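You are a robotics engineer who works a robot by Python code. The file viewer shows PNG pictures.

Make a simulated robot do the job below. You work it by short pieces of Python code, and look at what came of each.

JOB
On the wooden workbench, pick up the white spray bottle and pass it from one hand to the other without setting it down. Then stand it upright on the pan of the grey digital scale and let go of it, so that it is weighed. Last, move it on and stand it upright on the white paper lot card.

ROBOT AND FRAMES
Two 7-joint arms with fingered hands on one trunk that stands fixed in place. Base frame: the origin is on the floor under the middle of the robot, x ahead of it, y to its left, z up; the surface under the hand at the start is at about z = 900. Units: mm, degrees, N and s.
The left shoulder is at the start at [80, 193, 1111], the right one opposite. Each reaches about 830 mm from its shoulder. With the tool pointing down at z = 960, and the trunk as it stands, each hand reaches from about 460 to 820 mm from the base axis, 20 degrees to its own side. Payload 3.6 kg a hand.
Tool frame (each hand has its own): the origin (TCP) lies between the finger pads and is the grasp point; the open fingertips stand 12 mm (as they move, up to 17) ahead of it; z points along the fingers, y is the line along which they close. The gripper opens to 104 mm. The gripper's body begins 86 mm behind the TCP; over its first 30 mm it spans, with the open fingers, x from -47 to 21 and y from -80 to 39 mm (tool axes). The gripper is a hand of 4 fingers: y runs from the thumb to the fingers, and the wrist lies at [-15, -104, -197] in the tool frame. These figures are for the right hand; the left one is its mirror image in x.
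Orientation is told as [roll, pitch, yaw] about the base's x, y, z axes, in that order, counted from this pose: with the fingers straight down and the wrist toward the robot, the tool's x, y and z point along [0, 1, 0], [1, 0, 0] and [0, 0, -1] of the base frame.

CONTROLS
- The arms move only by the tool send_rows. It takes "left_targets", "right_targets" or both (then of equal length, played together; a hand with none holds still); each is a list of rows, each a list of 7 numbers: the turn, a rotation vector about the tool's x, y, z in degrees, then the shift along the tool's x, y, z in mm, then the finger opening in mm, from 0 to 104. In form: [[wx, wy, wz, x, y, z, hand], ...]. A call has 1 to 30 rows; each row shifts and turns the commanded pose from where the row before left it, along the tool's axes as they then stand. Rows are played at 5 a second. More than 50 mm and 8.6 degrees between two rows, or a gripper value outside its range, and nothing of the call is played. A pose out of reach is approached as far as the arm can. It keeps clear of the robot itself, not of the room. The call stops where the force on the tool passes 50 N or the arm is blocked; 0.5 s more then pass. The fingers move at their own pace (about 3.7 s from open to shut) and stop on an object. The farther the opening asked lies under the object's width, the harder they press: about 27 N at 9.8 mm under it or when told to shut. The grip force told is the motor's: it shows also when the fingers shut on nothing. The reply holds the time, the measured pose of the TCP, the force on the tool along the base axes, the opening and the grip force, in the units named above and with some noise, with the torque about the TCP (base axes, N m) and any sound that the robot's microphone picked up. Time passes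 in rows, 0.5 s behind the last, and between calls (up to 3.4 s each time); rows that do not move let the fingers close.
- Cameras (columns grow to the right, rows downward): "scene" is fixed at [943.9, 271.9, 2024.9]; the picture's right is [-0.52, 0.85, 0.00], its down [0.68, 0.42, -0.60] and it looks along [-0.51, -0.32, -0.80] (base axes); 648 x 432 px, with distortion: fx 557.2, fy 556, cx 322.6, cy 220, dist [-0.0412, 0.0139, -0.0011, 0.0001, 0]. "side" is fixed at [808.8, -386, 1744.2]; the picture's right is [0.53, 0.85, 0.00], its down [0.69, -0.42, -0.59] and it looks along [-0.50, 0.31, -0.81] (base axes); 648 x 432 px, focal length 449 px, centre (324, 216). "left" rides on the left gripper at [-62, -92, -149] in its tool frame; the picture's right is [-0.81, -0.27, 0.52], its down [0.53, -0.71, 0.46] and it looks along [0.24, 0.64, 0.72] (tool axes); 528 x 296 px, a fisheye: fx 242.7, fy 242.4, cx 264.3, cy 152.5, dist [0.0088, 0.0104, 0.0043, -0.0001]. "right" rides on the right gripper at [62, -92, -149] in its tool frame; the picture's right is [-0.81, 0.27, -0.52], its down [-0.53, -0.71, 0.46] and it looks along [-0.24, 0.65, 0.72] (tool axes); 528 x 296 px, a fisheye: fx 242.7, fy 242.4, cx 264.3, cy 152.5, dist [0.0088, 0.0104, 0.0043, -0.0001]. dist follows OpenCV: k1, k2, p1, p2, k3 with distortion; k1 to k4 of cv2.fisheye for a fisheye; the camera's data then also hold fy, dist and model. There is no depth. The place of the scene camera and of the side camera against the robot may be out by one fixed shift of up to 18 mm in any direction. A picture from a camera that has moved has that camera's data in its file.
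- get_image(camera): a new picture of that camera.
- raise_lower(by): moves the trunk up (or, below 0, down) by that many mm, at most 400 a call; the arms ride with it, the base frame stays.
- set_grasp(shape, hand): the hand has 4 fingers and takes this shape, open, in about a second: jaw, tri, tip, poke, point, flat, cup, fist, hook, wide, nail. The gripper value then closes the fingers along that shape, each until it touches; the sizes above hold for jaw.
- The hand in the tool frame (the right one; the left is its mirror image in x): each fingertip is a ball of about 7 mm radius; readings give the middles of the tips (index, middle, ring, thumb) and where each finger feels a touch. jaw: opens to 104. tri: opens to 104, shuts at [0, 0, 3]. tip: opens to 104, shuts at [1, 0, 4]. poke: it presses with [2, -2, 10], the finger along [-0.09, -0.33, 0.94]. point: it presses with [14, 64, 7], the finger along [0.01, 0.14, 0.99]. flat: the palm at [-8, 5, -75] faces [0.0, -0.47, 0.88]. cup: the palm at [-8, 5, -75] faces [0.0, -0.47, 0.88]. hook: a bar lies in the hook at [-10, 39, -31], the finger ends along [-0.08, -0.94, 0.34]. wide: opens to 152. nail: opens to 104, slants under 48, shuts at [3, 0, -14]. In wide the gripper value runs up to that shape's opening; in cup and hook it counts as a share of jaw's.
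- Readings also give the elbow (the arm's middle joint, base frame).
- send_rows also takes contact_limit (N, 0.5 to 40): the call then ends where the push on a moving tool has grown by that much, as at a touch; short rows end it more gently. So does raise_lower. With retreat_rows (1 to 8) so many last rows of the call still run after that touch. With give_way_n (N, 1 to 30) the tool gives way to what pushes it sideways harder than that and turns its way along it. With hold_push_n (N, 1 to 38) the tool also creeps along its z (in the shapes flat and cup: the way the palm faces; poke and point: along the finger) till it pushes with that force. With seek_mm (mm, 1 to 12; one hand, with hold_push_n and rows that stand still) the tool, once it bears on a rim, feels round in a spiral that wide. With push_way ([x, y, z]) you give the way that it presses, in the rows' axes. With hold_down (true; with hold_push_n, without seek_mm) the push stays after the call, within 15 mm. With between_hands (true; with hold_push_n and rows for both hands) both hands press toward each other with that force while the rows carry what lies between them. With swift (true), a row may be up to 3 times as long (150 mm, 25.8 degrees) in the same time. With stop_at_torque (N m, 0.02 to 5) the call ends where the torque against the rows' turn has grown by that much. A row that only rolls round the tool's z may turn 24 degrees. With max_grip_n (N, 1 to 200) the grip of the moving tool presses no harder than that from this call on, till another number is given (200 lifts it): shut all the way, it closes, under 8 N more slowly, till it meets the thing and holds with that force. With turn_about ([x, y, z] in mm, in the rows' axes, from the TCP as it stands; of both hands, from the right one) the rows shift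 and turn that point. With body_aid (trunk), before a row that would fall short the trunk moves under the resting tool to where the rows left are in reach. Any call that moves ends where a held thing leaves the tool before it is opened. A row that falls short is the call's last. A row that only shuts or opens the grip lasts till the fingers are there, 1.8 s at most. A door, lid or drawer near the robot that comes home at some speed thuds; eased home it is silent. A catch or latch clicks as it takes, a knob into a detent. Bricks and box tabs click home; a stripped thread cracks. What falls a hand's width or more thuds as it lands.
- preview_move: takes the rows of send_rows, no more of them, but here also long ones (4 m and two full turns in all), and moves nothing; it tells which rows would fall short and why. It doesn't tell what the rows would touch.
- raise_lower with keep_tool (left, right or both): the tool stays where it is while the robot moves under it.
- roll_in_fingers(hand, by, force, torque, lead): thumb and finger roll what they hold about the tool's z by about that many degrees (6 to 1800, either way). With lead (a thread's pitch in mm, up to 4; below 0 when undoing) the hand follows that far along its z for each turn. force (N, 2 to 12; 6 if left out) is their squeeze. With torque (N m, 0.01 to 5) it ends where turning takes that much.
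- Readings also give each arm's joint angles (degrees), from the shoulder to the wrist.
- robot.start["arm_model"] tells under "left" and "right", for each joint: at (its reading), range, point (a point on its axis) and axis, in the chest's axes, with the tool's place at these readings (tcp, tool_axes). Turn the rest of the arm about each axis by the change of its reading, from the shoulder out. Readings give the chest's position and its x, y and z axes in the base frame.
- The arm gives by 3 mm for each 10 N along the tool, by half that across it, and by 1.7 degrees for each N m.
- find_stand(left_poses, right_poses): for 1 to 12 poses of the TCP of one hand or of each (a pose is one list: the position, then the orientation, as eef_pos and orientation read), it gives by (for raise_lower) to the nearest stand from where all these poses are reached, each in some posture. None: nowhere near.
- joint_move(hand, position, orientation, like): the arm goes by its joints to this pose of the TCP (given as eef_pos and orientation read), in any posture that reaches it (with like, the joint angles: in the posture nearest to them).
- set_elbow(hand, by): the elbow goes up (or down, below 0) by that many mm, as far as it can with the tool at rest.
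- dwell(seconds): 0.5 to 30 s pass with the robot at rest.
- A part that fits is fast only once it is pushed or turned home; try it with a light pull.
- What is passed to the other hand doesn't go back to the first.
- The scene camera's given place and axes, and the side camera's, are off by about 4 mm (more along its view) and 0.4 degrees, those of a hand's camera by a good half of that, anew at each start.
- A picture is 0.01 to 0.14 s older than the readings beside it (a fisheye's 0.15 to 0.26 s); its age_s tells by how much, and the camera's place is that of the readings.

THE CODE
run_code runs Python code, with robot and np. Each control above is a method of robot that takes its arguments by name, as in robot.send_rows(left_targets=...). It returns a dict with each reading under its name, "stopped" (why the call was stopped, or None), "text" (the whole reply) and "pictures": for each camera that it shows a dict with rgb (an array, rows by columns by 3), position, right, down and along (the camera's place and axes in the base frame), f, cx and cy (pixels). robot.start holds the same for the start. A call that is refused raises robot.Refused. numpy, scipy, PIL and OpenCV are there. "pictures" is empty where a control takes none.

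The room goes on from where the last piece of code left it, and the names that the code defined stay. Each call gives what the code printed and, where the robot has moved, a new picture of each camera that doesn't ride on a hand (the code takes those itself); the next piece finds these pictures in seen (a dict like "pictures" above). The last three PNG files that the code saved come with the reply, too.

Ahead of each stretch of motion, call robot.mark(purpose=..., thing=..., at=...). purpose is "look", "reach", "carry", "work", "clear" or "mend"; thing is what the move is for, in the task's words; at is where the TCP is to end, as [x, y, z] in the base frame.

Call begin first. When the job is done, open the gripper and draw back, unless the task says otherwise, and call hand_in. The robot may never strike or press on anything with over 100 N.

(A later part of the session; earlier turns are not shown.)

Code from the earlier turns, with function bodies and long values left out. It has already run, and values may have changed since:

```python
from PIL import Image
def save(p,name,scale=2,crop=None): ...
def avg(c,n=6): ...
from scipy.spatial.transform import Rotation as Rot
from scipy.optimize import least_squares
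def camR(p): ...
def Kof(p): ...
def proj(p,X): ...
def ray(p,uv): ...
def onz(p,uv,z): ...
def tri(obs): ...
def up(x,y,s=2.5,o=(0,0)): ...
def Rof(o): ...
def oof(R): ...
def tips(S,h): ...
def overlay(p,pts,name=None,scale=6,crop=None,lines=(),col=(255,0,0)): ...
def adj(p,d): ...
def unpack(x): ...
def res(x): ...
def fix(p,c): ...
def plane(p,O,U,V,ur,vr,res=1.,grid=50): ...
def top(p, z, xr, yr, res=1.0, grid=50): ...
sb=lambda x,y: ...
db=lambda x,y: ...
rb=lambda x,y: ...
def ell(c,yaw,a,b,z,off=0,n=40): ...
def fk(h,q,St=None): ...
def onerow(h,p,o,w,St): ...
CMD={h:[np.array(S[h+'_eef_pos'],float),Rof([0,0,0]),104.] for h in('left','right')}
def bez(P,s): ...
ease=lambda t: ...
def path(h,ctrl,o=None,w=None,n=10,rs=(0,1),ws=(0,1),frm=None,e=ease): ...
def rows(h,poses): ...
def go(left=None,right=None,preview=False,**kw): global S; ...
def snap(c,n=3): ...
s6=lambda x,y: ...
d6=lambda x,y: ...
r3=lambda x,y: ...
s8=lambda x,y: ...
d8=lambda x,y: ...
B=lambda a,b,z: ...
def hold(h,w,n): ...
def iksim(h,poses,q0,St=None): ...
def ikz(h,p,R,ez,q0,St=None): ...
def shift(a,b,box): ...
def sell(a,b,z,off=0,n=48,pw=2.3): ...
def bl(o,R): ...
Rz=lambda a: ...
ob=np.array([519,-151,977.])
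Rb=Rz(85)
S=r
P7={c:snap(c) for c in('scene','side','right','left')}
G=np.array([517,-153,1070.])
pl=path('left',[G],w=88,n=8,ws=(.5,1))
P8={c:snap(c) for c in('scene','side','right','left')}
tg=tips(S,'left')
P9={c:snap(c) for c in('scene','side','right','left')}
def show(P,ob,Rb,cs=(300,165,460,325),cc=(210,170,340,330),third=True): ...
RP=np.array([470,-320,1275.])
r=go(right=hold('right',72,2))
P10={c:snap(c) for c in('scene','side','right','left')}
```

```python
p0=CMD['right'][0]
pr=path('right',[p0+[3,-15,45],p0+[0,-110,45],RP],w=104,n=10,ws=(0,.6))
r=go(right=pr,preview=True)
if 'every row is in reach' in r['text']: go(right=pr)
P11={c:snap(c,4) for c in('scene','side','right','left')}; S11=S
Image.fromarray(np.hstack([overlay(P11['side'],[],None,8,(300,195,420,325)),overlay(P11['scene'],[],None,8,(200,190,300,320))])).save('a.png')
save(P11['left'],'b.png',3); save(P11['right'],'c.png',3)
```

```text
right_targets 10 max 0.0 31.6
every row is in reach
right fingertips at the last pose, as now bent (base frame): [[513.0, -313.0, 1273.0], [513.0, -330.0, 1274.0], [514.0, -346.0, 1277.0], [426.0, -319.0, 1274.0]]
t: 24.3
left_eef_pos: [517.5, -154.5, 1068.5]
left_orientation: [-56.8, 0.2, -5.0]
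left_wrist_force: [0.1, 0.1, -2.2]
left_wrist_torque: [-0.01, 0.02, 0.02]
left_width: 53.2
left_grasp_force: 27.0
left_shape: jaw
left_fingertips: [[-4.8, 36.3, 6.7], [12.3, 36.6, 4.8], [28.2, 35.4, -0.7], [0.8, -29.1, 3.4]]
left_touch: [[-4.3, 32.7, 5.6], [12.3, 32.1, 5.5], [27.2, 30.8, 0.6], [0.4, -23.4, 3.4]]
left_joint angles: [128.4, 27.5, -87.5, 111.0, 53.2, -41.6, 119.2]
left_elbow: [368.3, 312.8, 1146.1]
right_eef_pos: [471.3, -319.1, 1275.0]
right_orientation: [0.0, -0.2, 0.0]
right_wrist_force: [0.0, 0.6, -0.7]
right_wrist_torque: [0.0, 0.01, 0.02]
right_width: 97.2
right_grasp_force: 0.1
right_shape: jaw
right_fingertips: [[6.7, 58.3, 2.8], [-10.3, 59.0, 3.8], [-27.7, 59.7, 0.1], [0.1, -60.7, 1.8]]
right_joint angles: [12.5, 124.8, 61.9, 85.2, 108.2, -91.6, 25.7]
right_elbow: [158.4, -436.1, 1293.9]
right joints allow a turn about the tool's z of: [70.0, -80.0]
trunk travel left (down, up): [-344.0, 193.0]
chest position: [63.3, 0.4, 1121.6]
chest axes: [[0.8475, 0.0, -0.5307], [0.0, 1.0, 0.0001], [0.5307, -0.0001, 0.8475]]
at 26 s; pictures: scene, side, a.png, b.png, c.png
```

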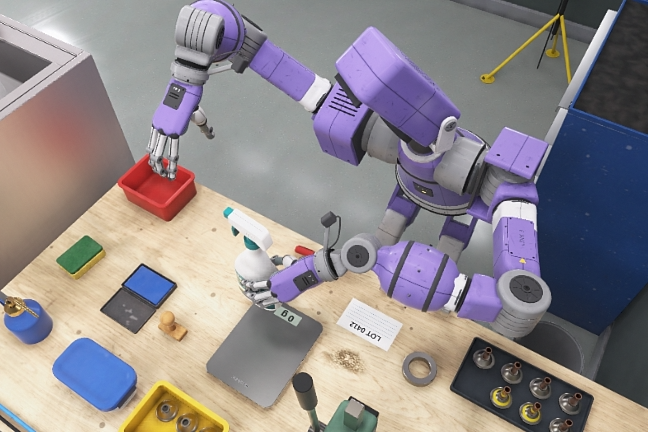

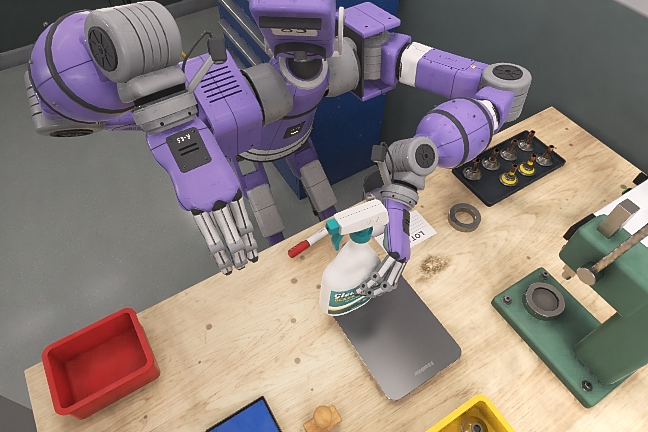

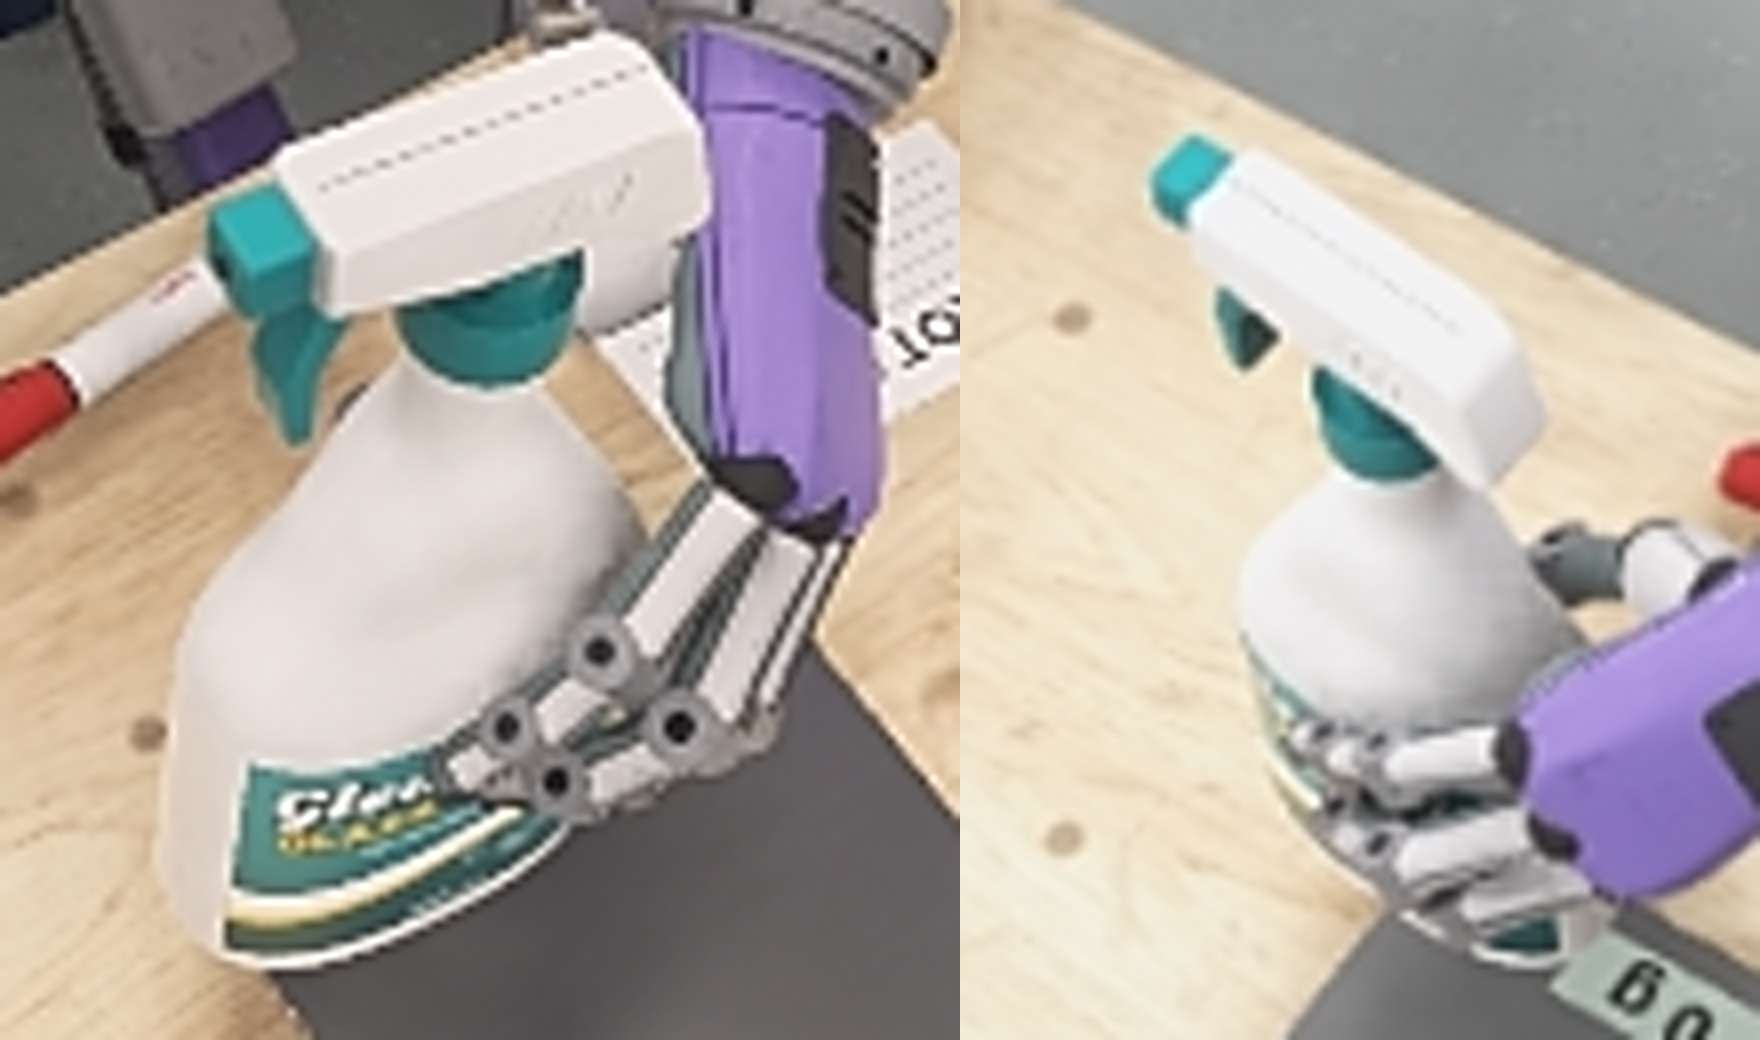

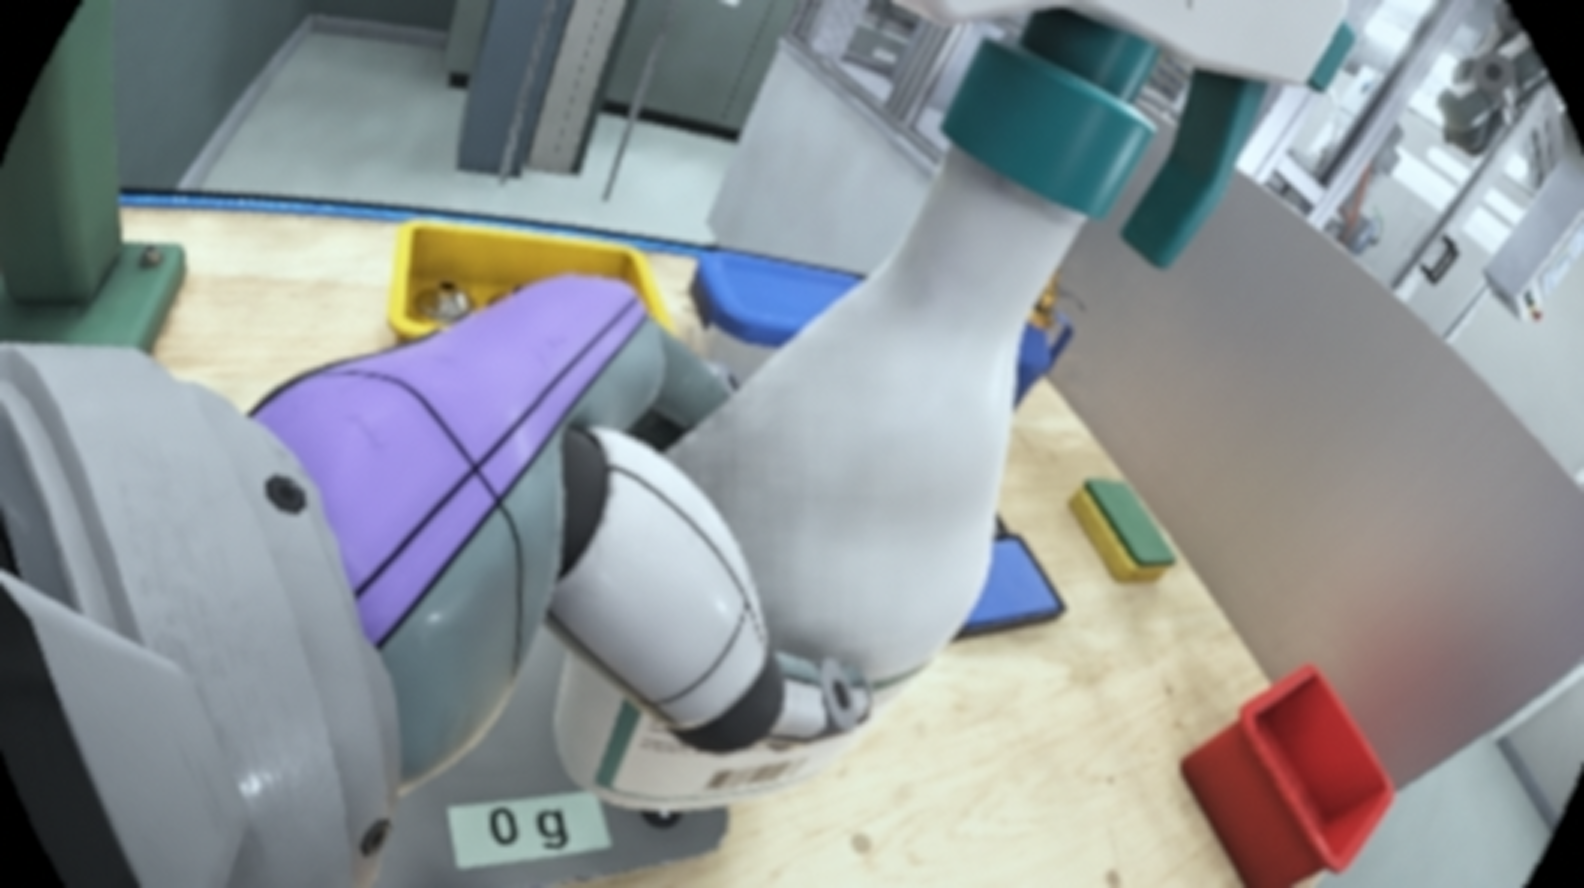

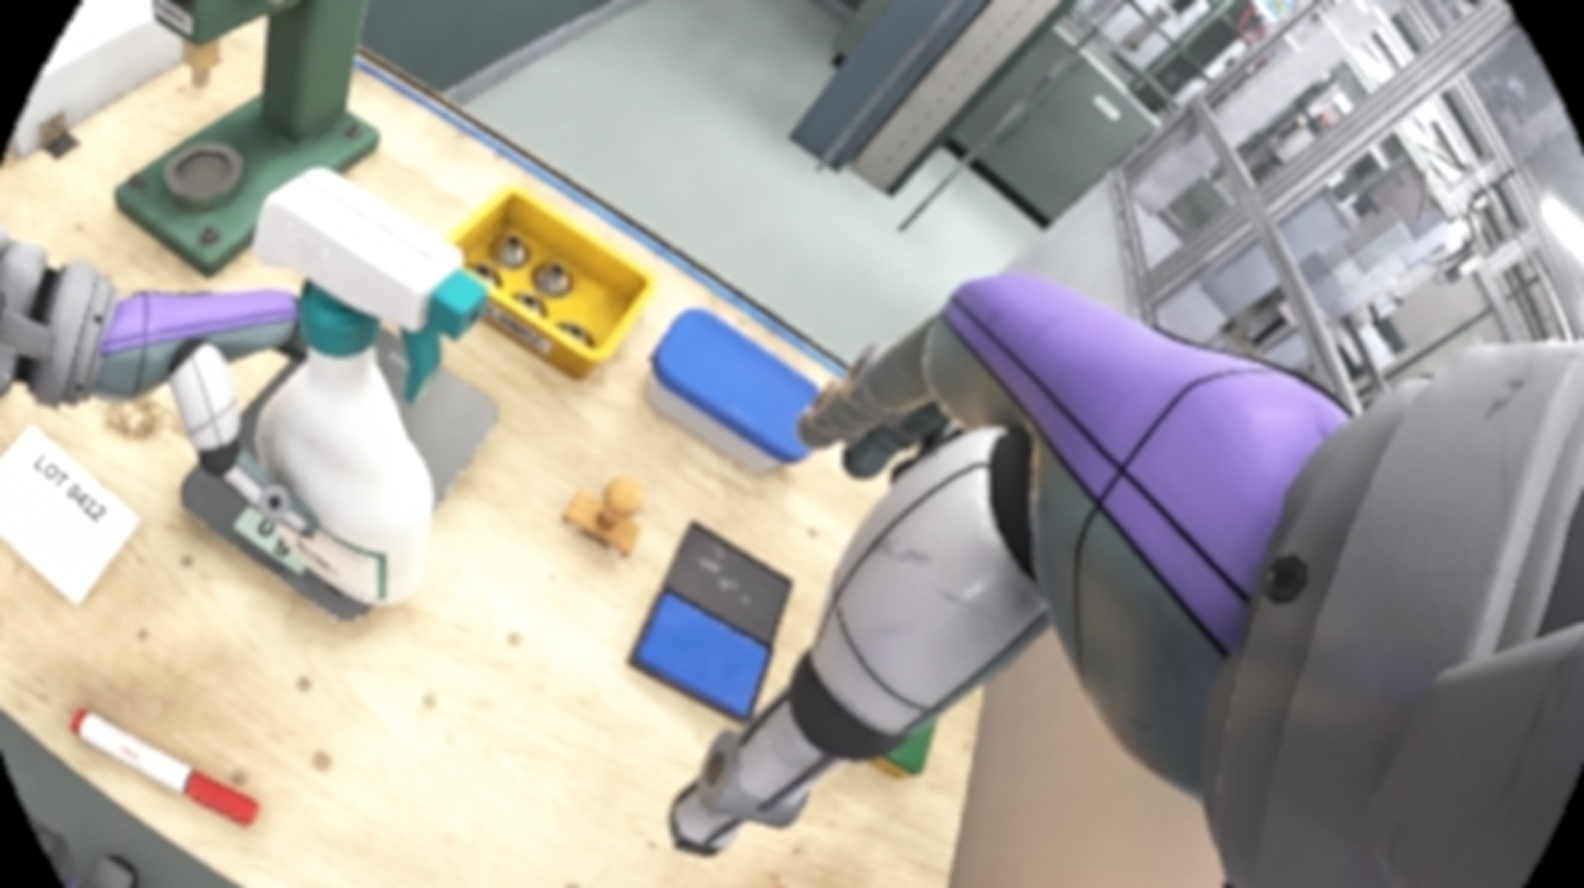

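```python
def MP(uc=-2.):
    m=dict(lf=(-43.1,0,272),lr=(19.8,0,272),nP=(-59.4,7.5,269.2),nM=(-59.4,-7.5,269.2))
    for nm,sv in(('F',-1),('B',1)):
        m[nm+'rt']=(45.6,17.9*sv,104.5); m[nm+'rb']=(43.7,17.8*sv,12.3); m[nm+'nt']=(2*uc-45.6,17.9*sv,104.5); m[nm+'nb']=(2*uc-43.7,17.8*sv,12.3)
    return {k:np.array(x)-[uc,0,0] for k,x in m.items()}
def fitpose(obs,o0,yaw0,free=False,uc=-2.):
    def f(x):
        R=Rot.from_rotvec(np.radians([x[3],x[4],0])).as_matrix()@Rz(x[5]); m=MP(x[6])
        return np.r_[np.concatenate([proj(p,x[:3]+R@m[k])[0]-uv for p,k,uv in obs]),(x[6]-uc)*(.2 if free else 100)]
    s=least_squares(f,np.r_[o0,0,0,yaw0,uc],loss='soft_l1'); x=s.x
    print('pose',x.round(1),'res',s.fun.round(1))
    return x[:3],Rot.from_rotvec(np.radians([x[3],x[4],0])).as_matrix()@Rz(x[5])
dd=lambda x,y: up(x,y,8,(300,195)); ss=lambda x,y: up(x-960,y,8,(200,190))
P=P11
obs=[(P['side'],'lf',dd(318,188)),(P['side'],'lr',dd(648,68)),(P['side'],'nP',dd(212,210)),(P['side'],'nM',dd(250,274)),(P['side'],'Fnt',dd(249,765)),(P['side'],'Fnb',dd(222,948)),
(P['scene'],'lf',ss(1233,183)),(P['scene'],'lr',ss(1462,332)),(P['scene'],'nP',ss(1194,135)),(P['scene'],'nM',ss(1151,176)),(P['scene'],'Frb',ss(1561,950)),
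(P['right'],'Bnt',r3(386,553)),(P['right'],'Bnb',r3(386,598)),(P['right'],'nM',r3(486,290)),(P['right'],'nP',r3(457,313)),(P['left'],'Brb',r3(594,782))]
ob,Rb=fitpose(obs,[519,-153,977],85,True)
Pq=snap('left',2); print(shift(P11['left'],Pq,(310,12,420,90)))
show(P11,ob,Rb)
```

```text
pose [ 518.4 -159.7  973.    -3.6    1.5   84.5   -1.9] res [ 0.6  1.  -0.4  1.4  0.4 -0.8  0.6 -0.4  0.7 -0.7  0.7 -0.1 -1.  -0.4
 -2.6 -0.5  0.1 -0.9 -0.3 -0.6 -3.5  0.3  2.1 -2.6  1.2  3.2 -0.3 -0.1
 -0.6  0.5 -0.6  2.7  0. ]
(array([0, 0]), 0.9996528029441833)
at 28 s; pictures: a.png, b.png, c.png
```

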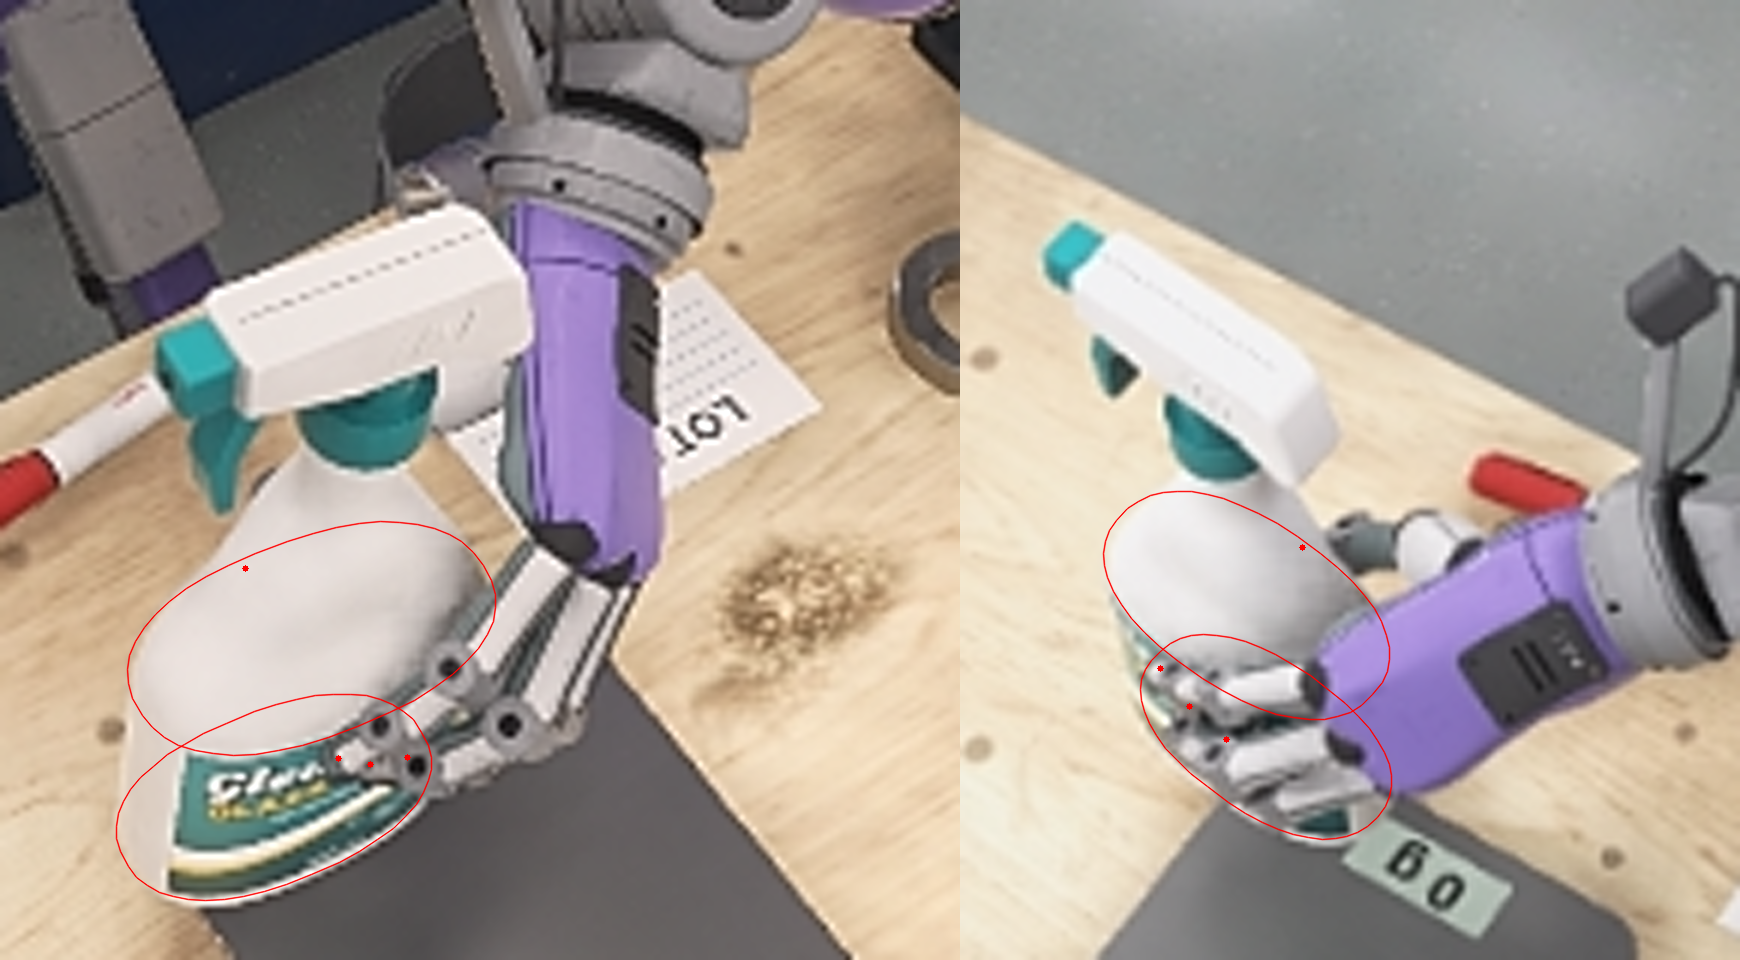

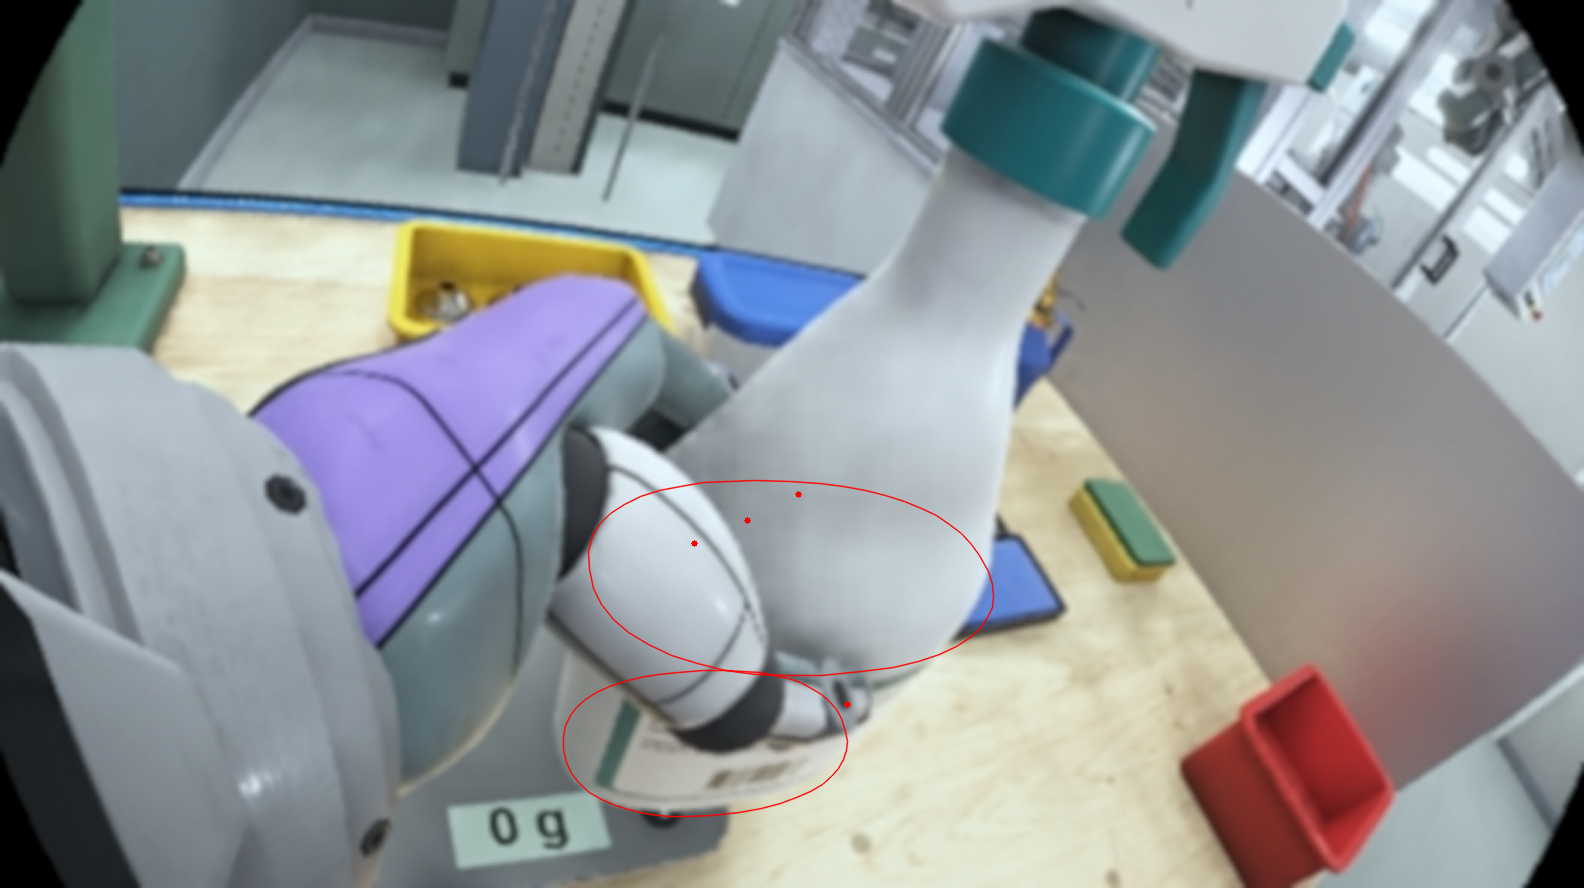

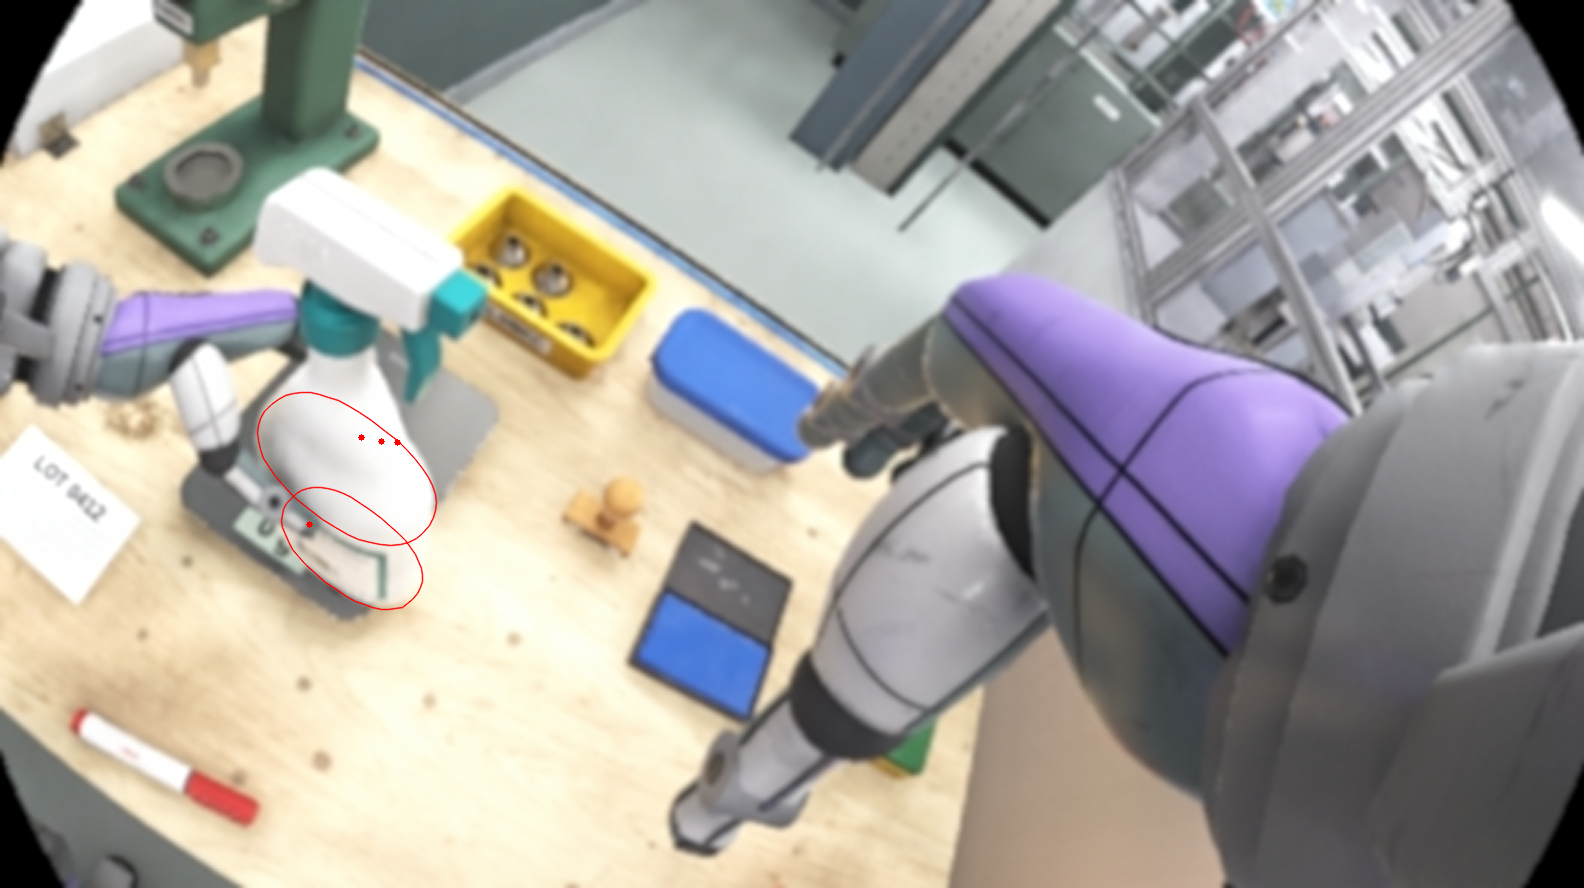

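```python
def handfor(ob,Rb,tp,yaw):
    D=Rz(yaw)@Rb.T; return np.array(tp,float)+D@(CMD['left'][0]-ob), D@CMD['left'][1]
SC=np.array([598,-99,917.5])
pS,RS=handfor(ob,Rb,SC,85); print(pS,oof(RS))
pl=path('left',[pS+[-12,-8,55],pS+[0,0,10]],RS,n=9)
r=go(left=pl,preview=True)
if 'every row is in reach' in r['text']:
    robot.mark(purpose='carry',thing='white spray bottle onto the pan of the grey digital scale',at=pS.round().tolist())
    go(left=pl)
P12={c:snap(c,2) for c in('scene','side','right','left')}; S12=S
print(shift(P11['left'],P12['left'],(320,20,380,65)))
show(P12,SC+[0,0,10],Rz(85),(340,200,500,360),(210,230,340,390))
```

```text
[ 594.05828472  -98.44398716 1014.65782999] [-53.27643985  -1.17606457  -4.57999974]
left_targets 9 max 0.7 18.9
every row is in reach
left fingertips at the last pose, as now bent (base frame): [[629.0, -109.0, 1026.0], [629.0, -98.0, 1014.0], [631.0, -84.0, 1003.0], [565.0, -99.0, 1023.0]]
t: 32.1
left_eef_pos: [593.0, -97.5, 1023.6]
left_orientation: [-53.5, -0.9, -4.8]
left_wrist_force: [1.3, 0.5, -1.7]
left_wrist_torque: [0.01, -0.03, -0.01]
left_width: 53.2
left_grasp_force: 26.7
left_shape: jaw
left_fingertips: [[-4.8, 36.3, 6.7], [11.1, 35.0, 3.9], [27.6, 34.7, 0.3], [-0.2, -28.4, 3.0]]
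left_touch: [[-5.3, 31.0, 5.3], [11.5, 30.3, 4.5], [27.7, 30.2, -0.3], [0.1, -24.2, 3.5]]
left_joint angles: [127.0, 31.4, -94.7, 98.4, 64.8, -29.2, 98.6]
left_elbow: [358.3, 329.0, 1136.5]
right_eef_pos: [471.5, -319.4, 1275.4]
right_orientation: [0.0, -0.1, 0.1]
right_wrist_force: [-0.1, 0.3, 0.1]
right_wrist_torque: [-0.01, -0.02, 0.01]
right_width: 97.2
right_grasp_force: 0.1
right_shape: jaw
right_fingertips: [[6.7, 58.3, 2.8], [-10.3, 59.0, 3.8], [-27.7, 59.7, 0.1], [0.1, -60.7, 1.8]]
right_joint angles: [12.2, 124.5, 61.7, 85.8, 108.1, -91.3, 25.9]
right_elbow: [157.8, -433.1, 1294.7]
left joints allow a turn about the tool's z of: [120.0, -120.0]
trunk travel left (down, up): [-344.0, 193.0]
chest position: [63.5, -0.2, 1124.6]
chest axes: [[0.8495, 0.0, -0.5275], [0.0, 1.0, 0.0], [0.5275, 0.0, 0.8495]]
(array([ 1, -1]), 0.9445858001708984)
at 33 s; pictures: scene, side, a.png, b.png, c.png
```

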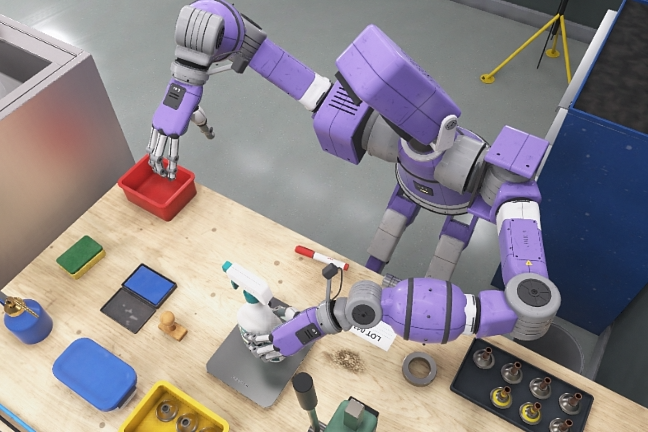

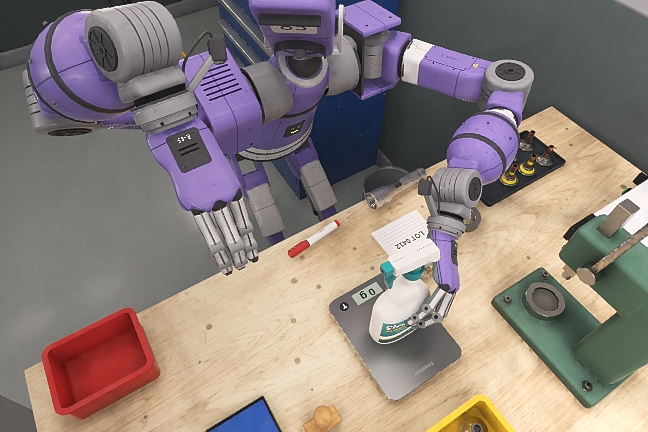

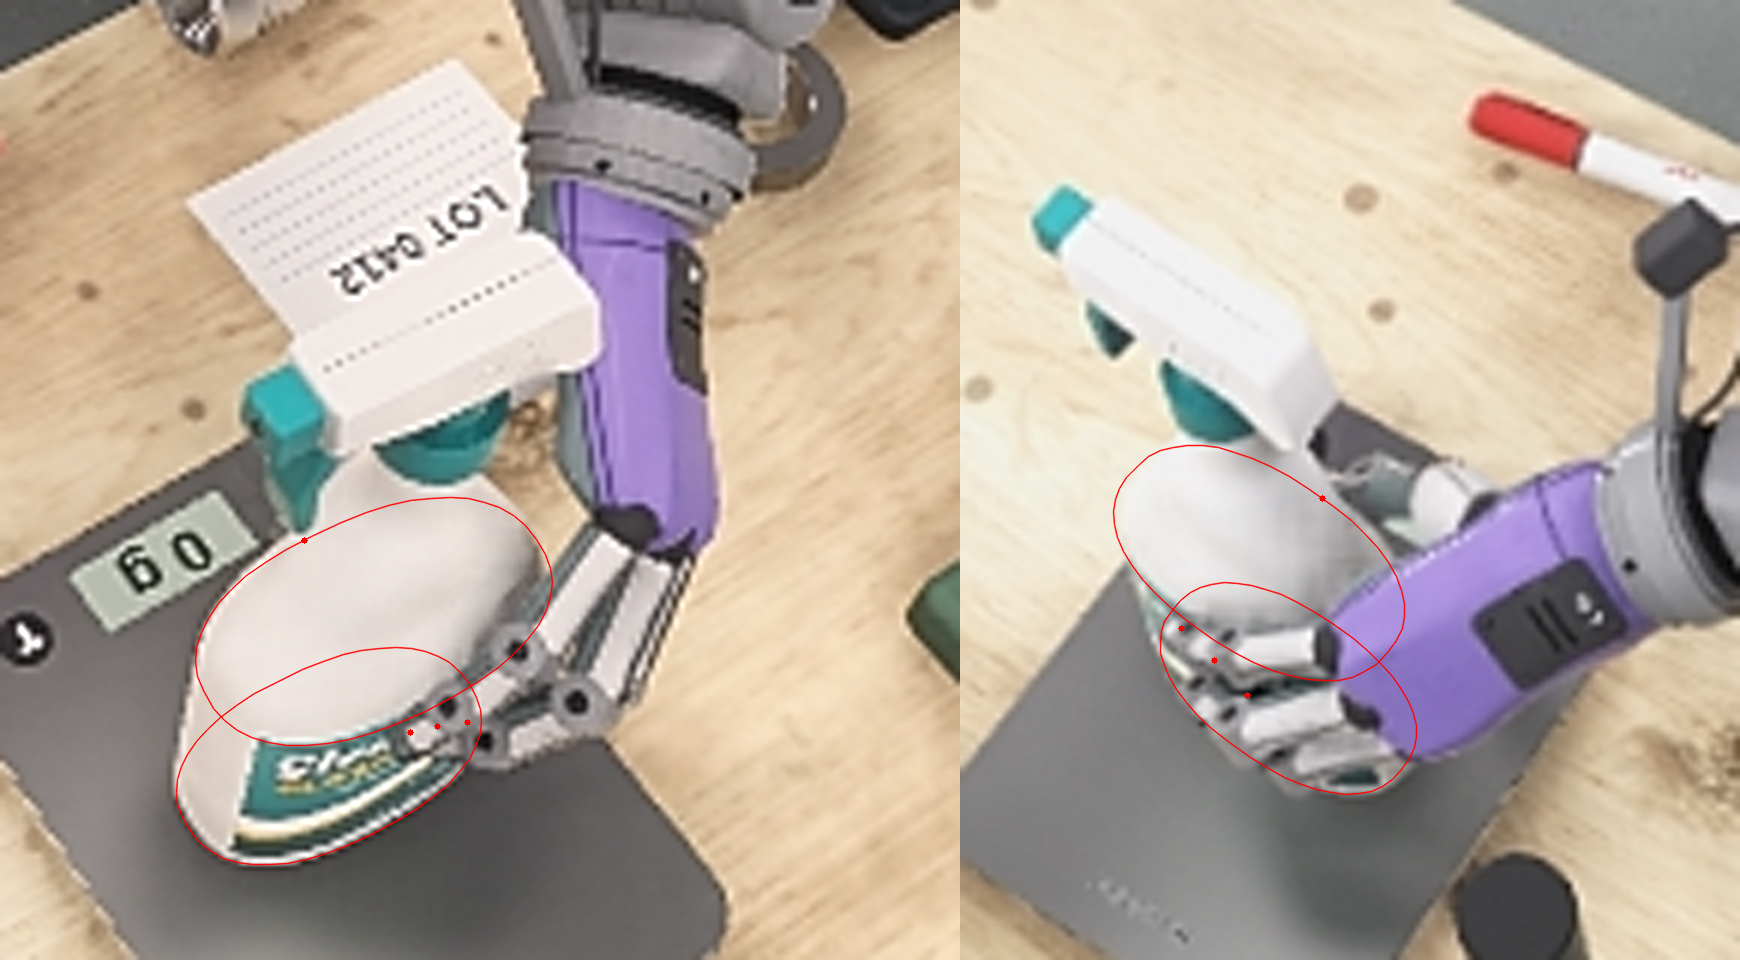

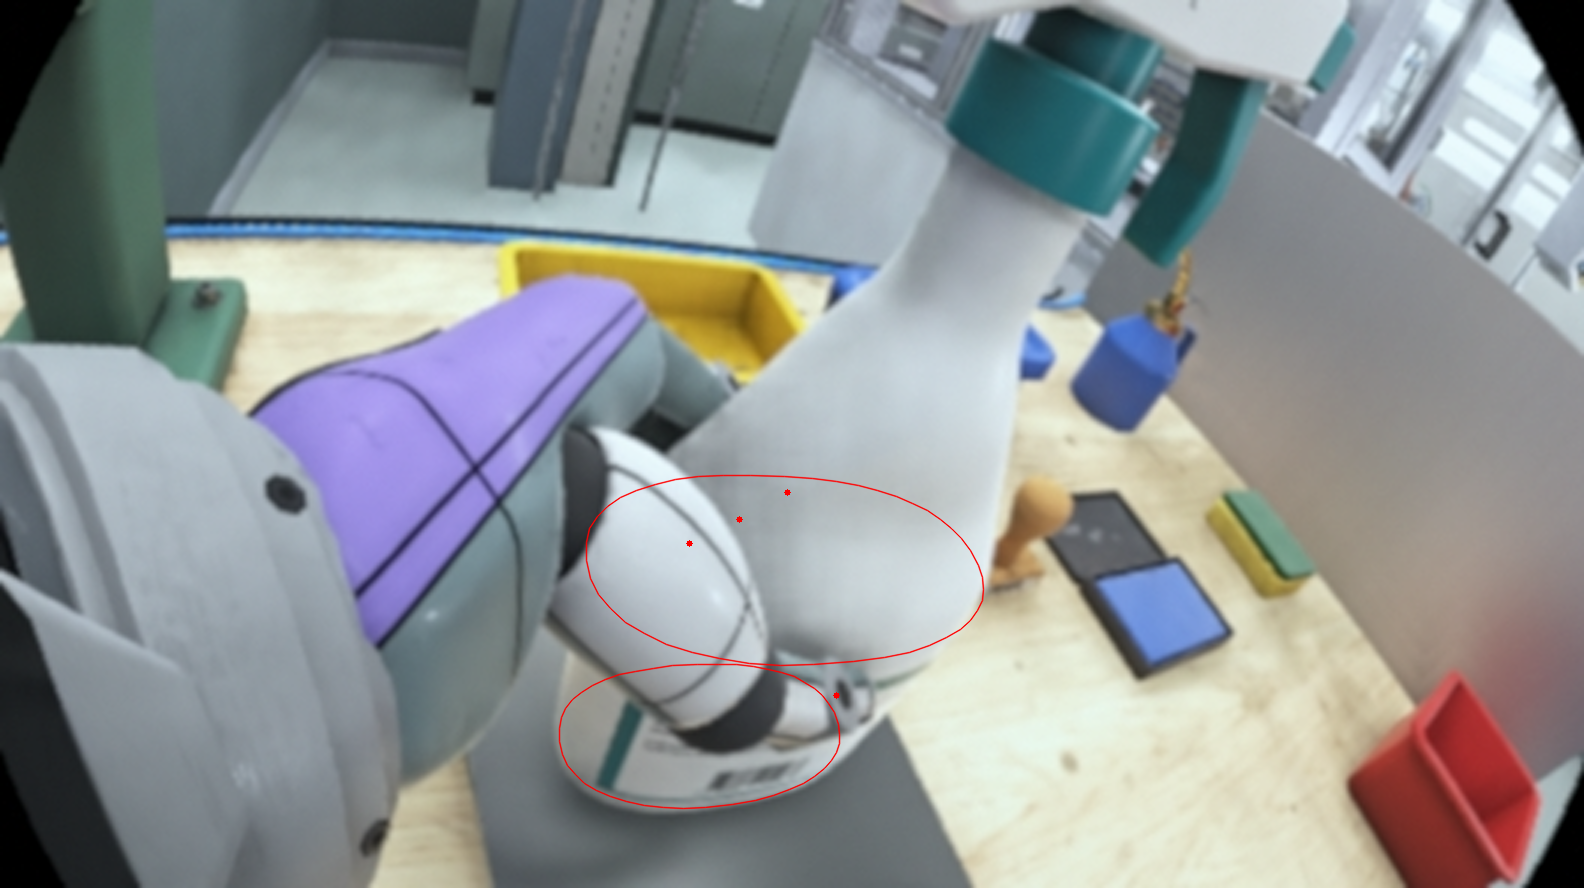

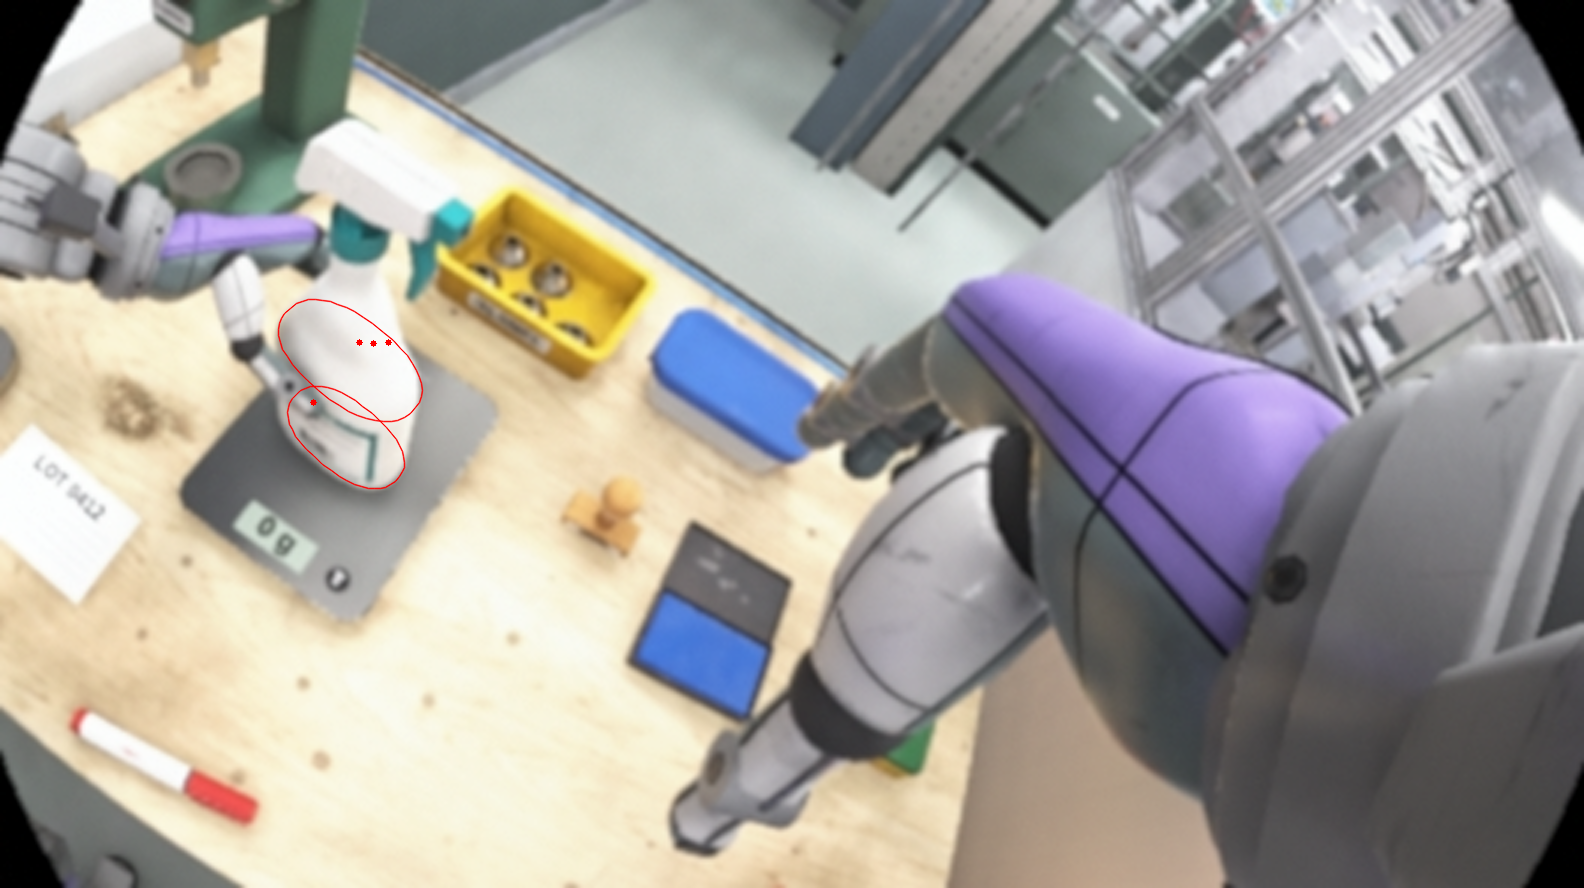

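```python
def down(h,dzs):
    p,R,w=CMD[h]; return [[p-[0,0,d],R,w] for d in np.cumsum(dzs)]
go(left=down('left',[2.5,2.5,2,1.5,1.5,1,1,1,1,1,1]),contact_limit=3)
P13={c:snap(c,2) for c in('scene','side','right','left')}; S13=S
print(shift(P12['left'],P13['left'],(320,20,380,65)))
show(P13,SC,Rz(85),(340,200,500,360),(210,230,340,390),False)
```

```text
t: 37.3
left_eef_pos: [594.9, -98.6, 1008.9]
left_orientation: [-53.6, -1.1, -4.7]
left_wrist_force: [0.2, 0.9, 0.3]
left_wrist_torque: [0.0, -0.01, -0.01]
left_width: 53.9
left_grasp_force: 26.5
left_shape: jaw
left_fingertips: [[-4.8, 36.3, 6.7], [11.1, 35.0, 3.9], [27.6, 34.7, 0.3], [-0.6, -28.9, 2.4]]
left_touch: [[-4.4, 30.7, 5.6], [11.3, 30.9, 4.3], [26.7, 29.3, -0.2], [-1.5, -25.2, 3.0]]
left_joint angles: [124.8, 31.2, -94.5, 98.0, 62.2, -28.4, 99.3]
left_elbow: [360.9, 329.7, 1127.5]
right_eef_pos: [469.7, -319.2, 1275.7]
right_orientation: [0.0, -0.1, 0.1]
right_wrist_force: [-0.3, 0.2, 0.0]
right_wrist_torque: [0.0, 0.03, -0.01]
right_width: 97.2
right_grasp_force: 0.1
right_shape: jaw
right_fingertips: [[6.7, 58.3, 2.8], [-10.3, 59.0, 3.8], [-27.7, 59.7, 0.1], [0.1, -60.7, 1.8]]
right_joint angles: [12.2, 124.5, 61.7, 85.8, 108.1, -91.3, 25.9]
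right_elbow: [157.8, -433.1, 1294.7]
left joints allow a turn about the tool's z of: [120.0, -120.0]
trunk travel left (down, up): [-344.0, 193.0]
chest position: [63.1, -0.2, 1124.6]
chest axes: [[0.8498, 0.0, -0.5271], [0.0, 1.0, 0.0], [0.5271, 0.0, 0.8498]]
(array([-1, -3]), 0.9710437059402466)
at 38 s; pictures: scene, side, a.png, b.png
```

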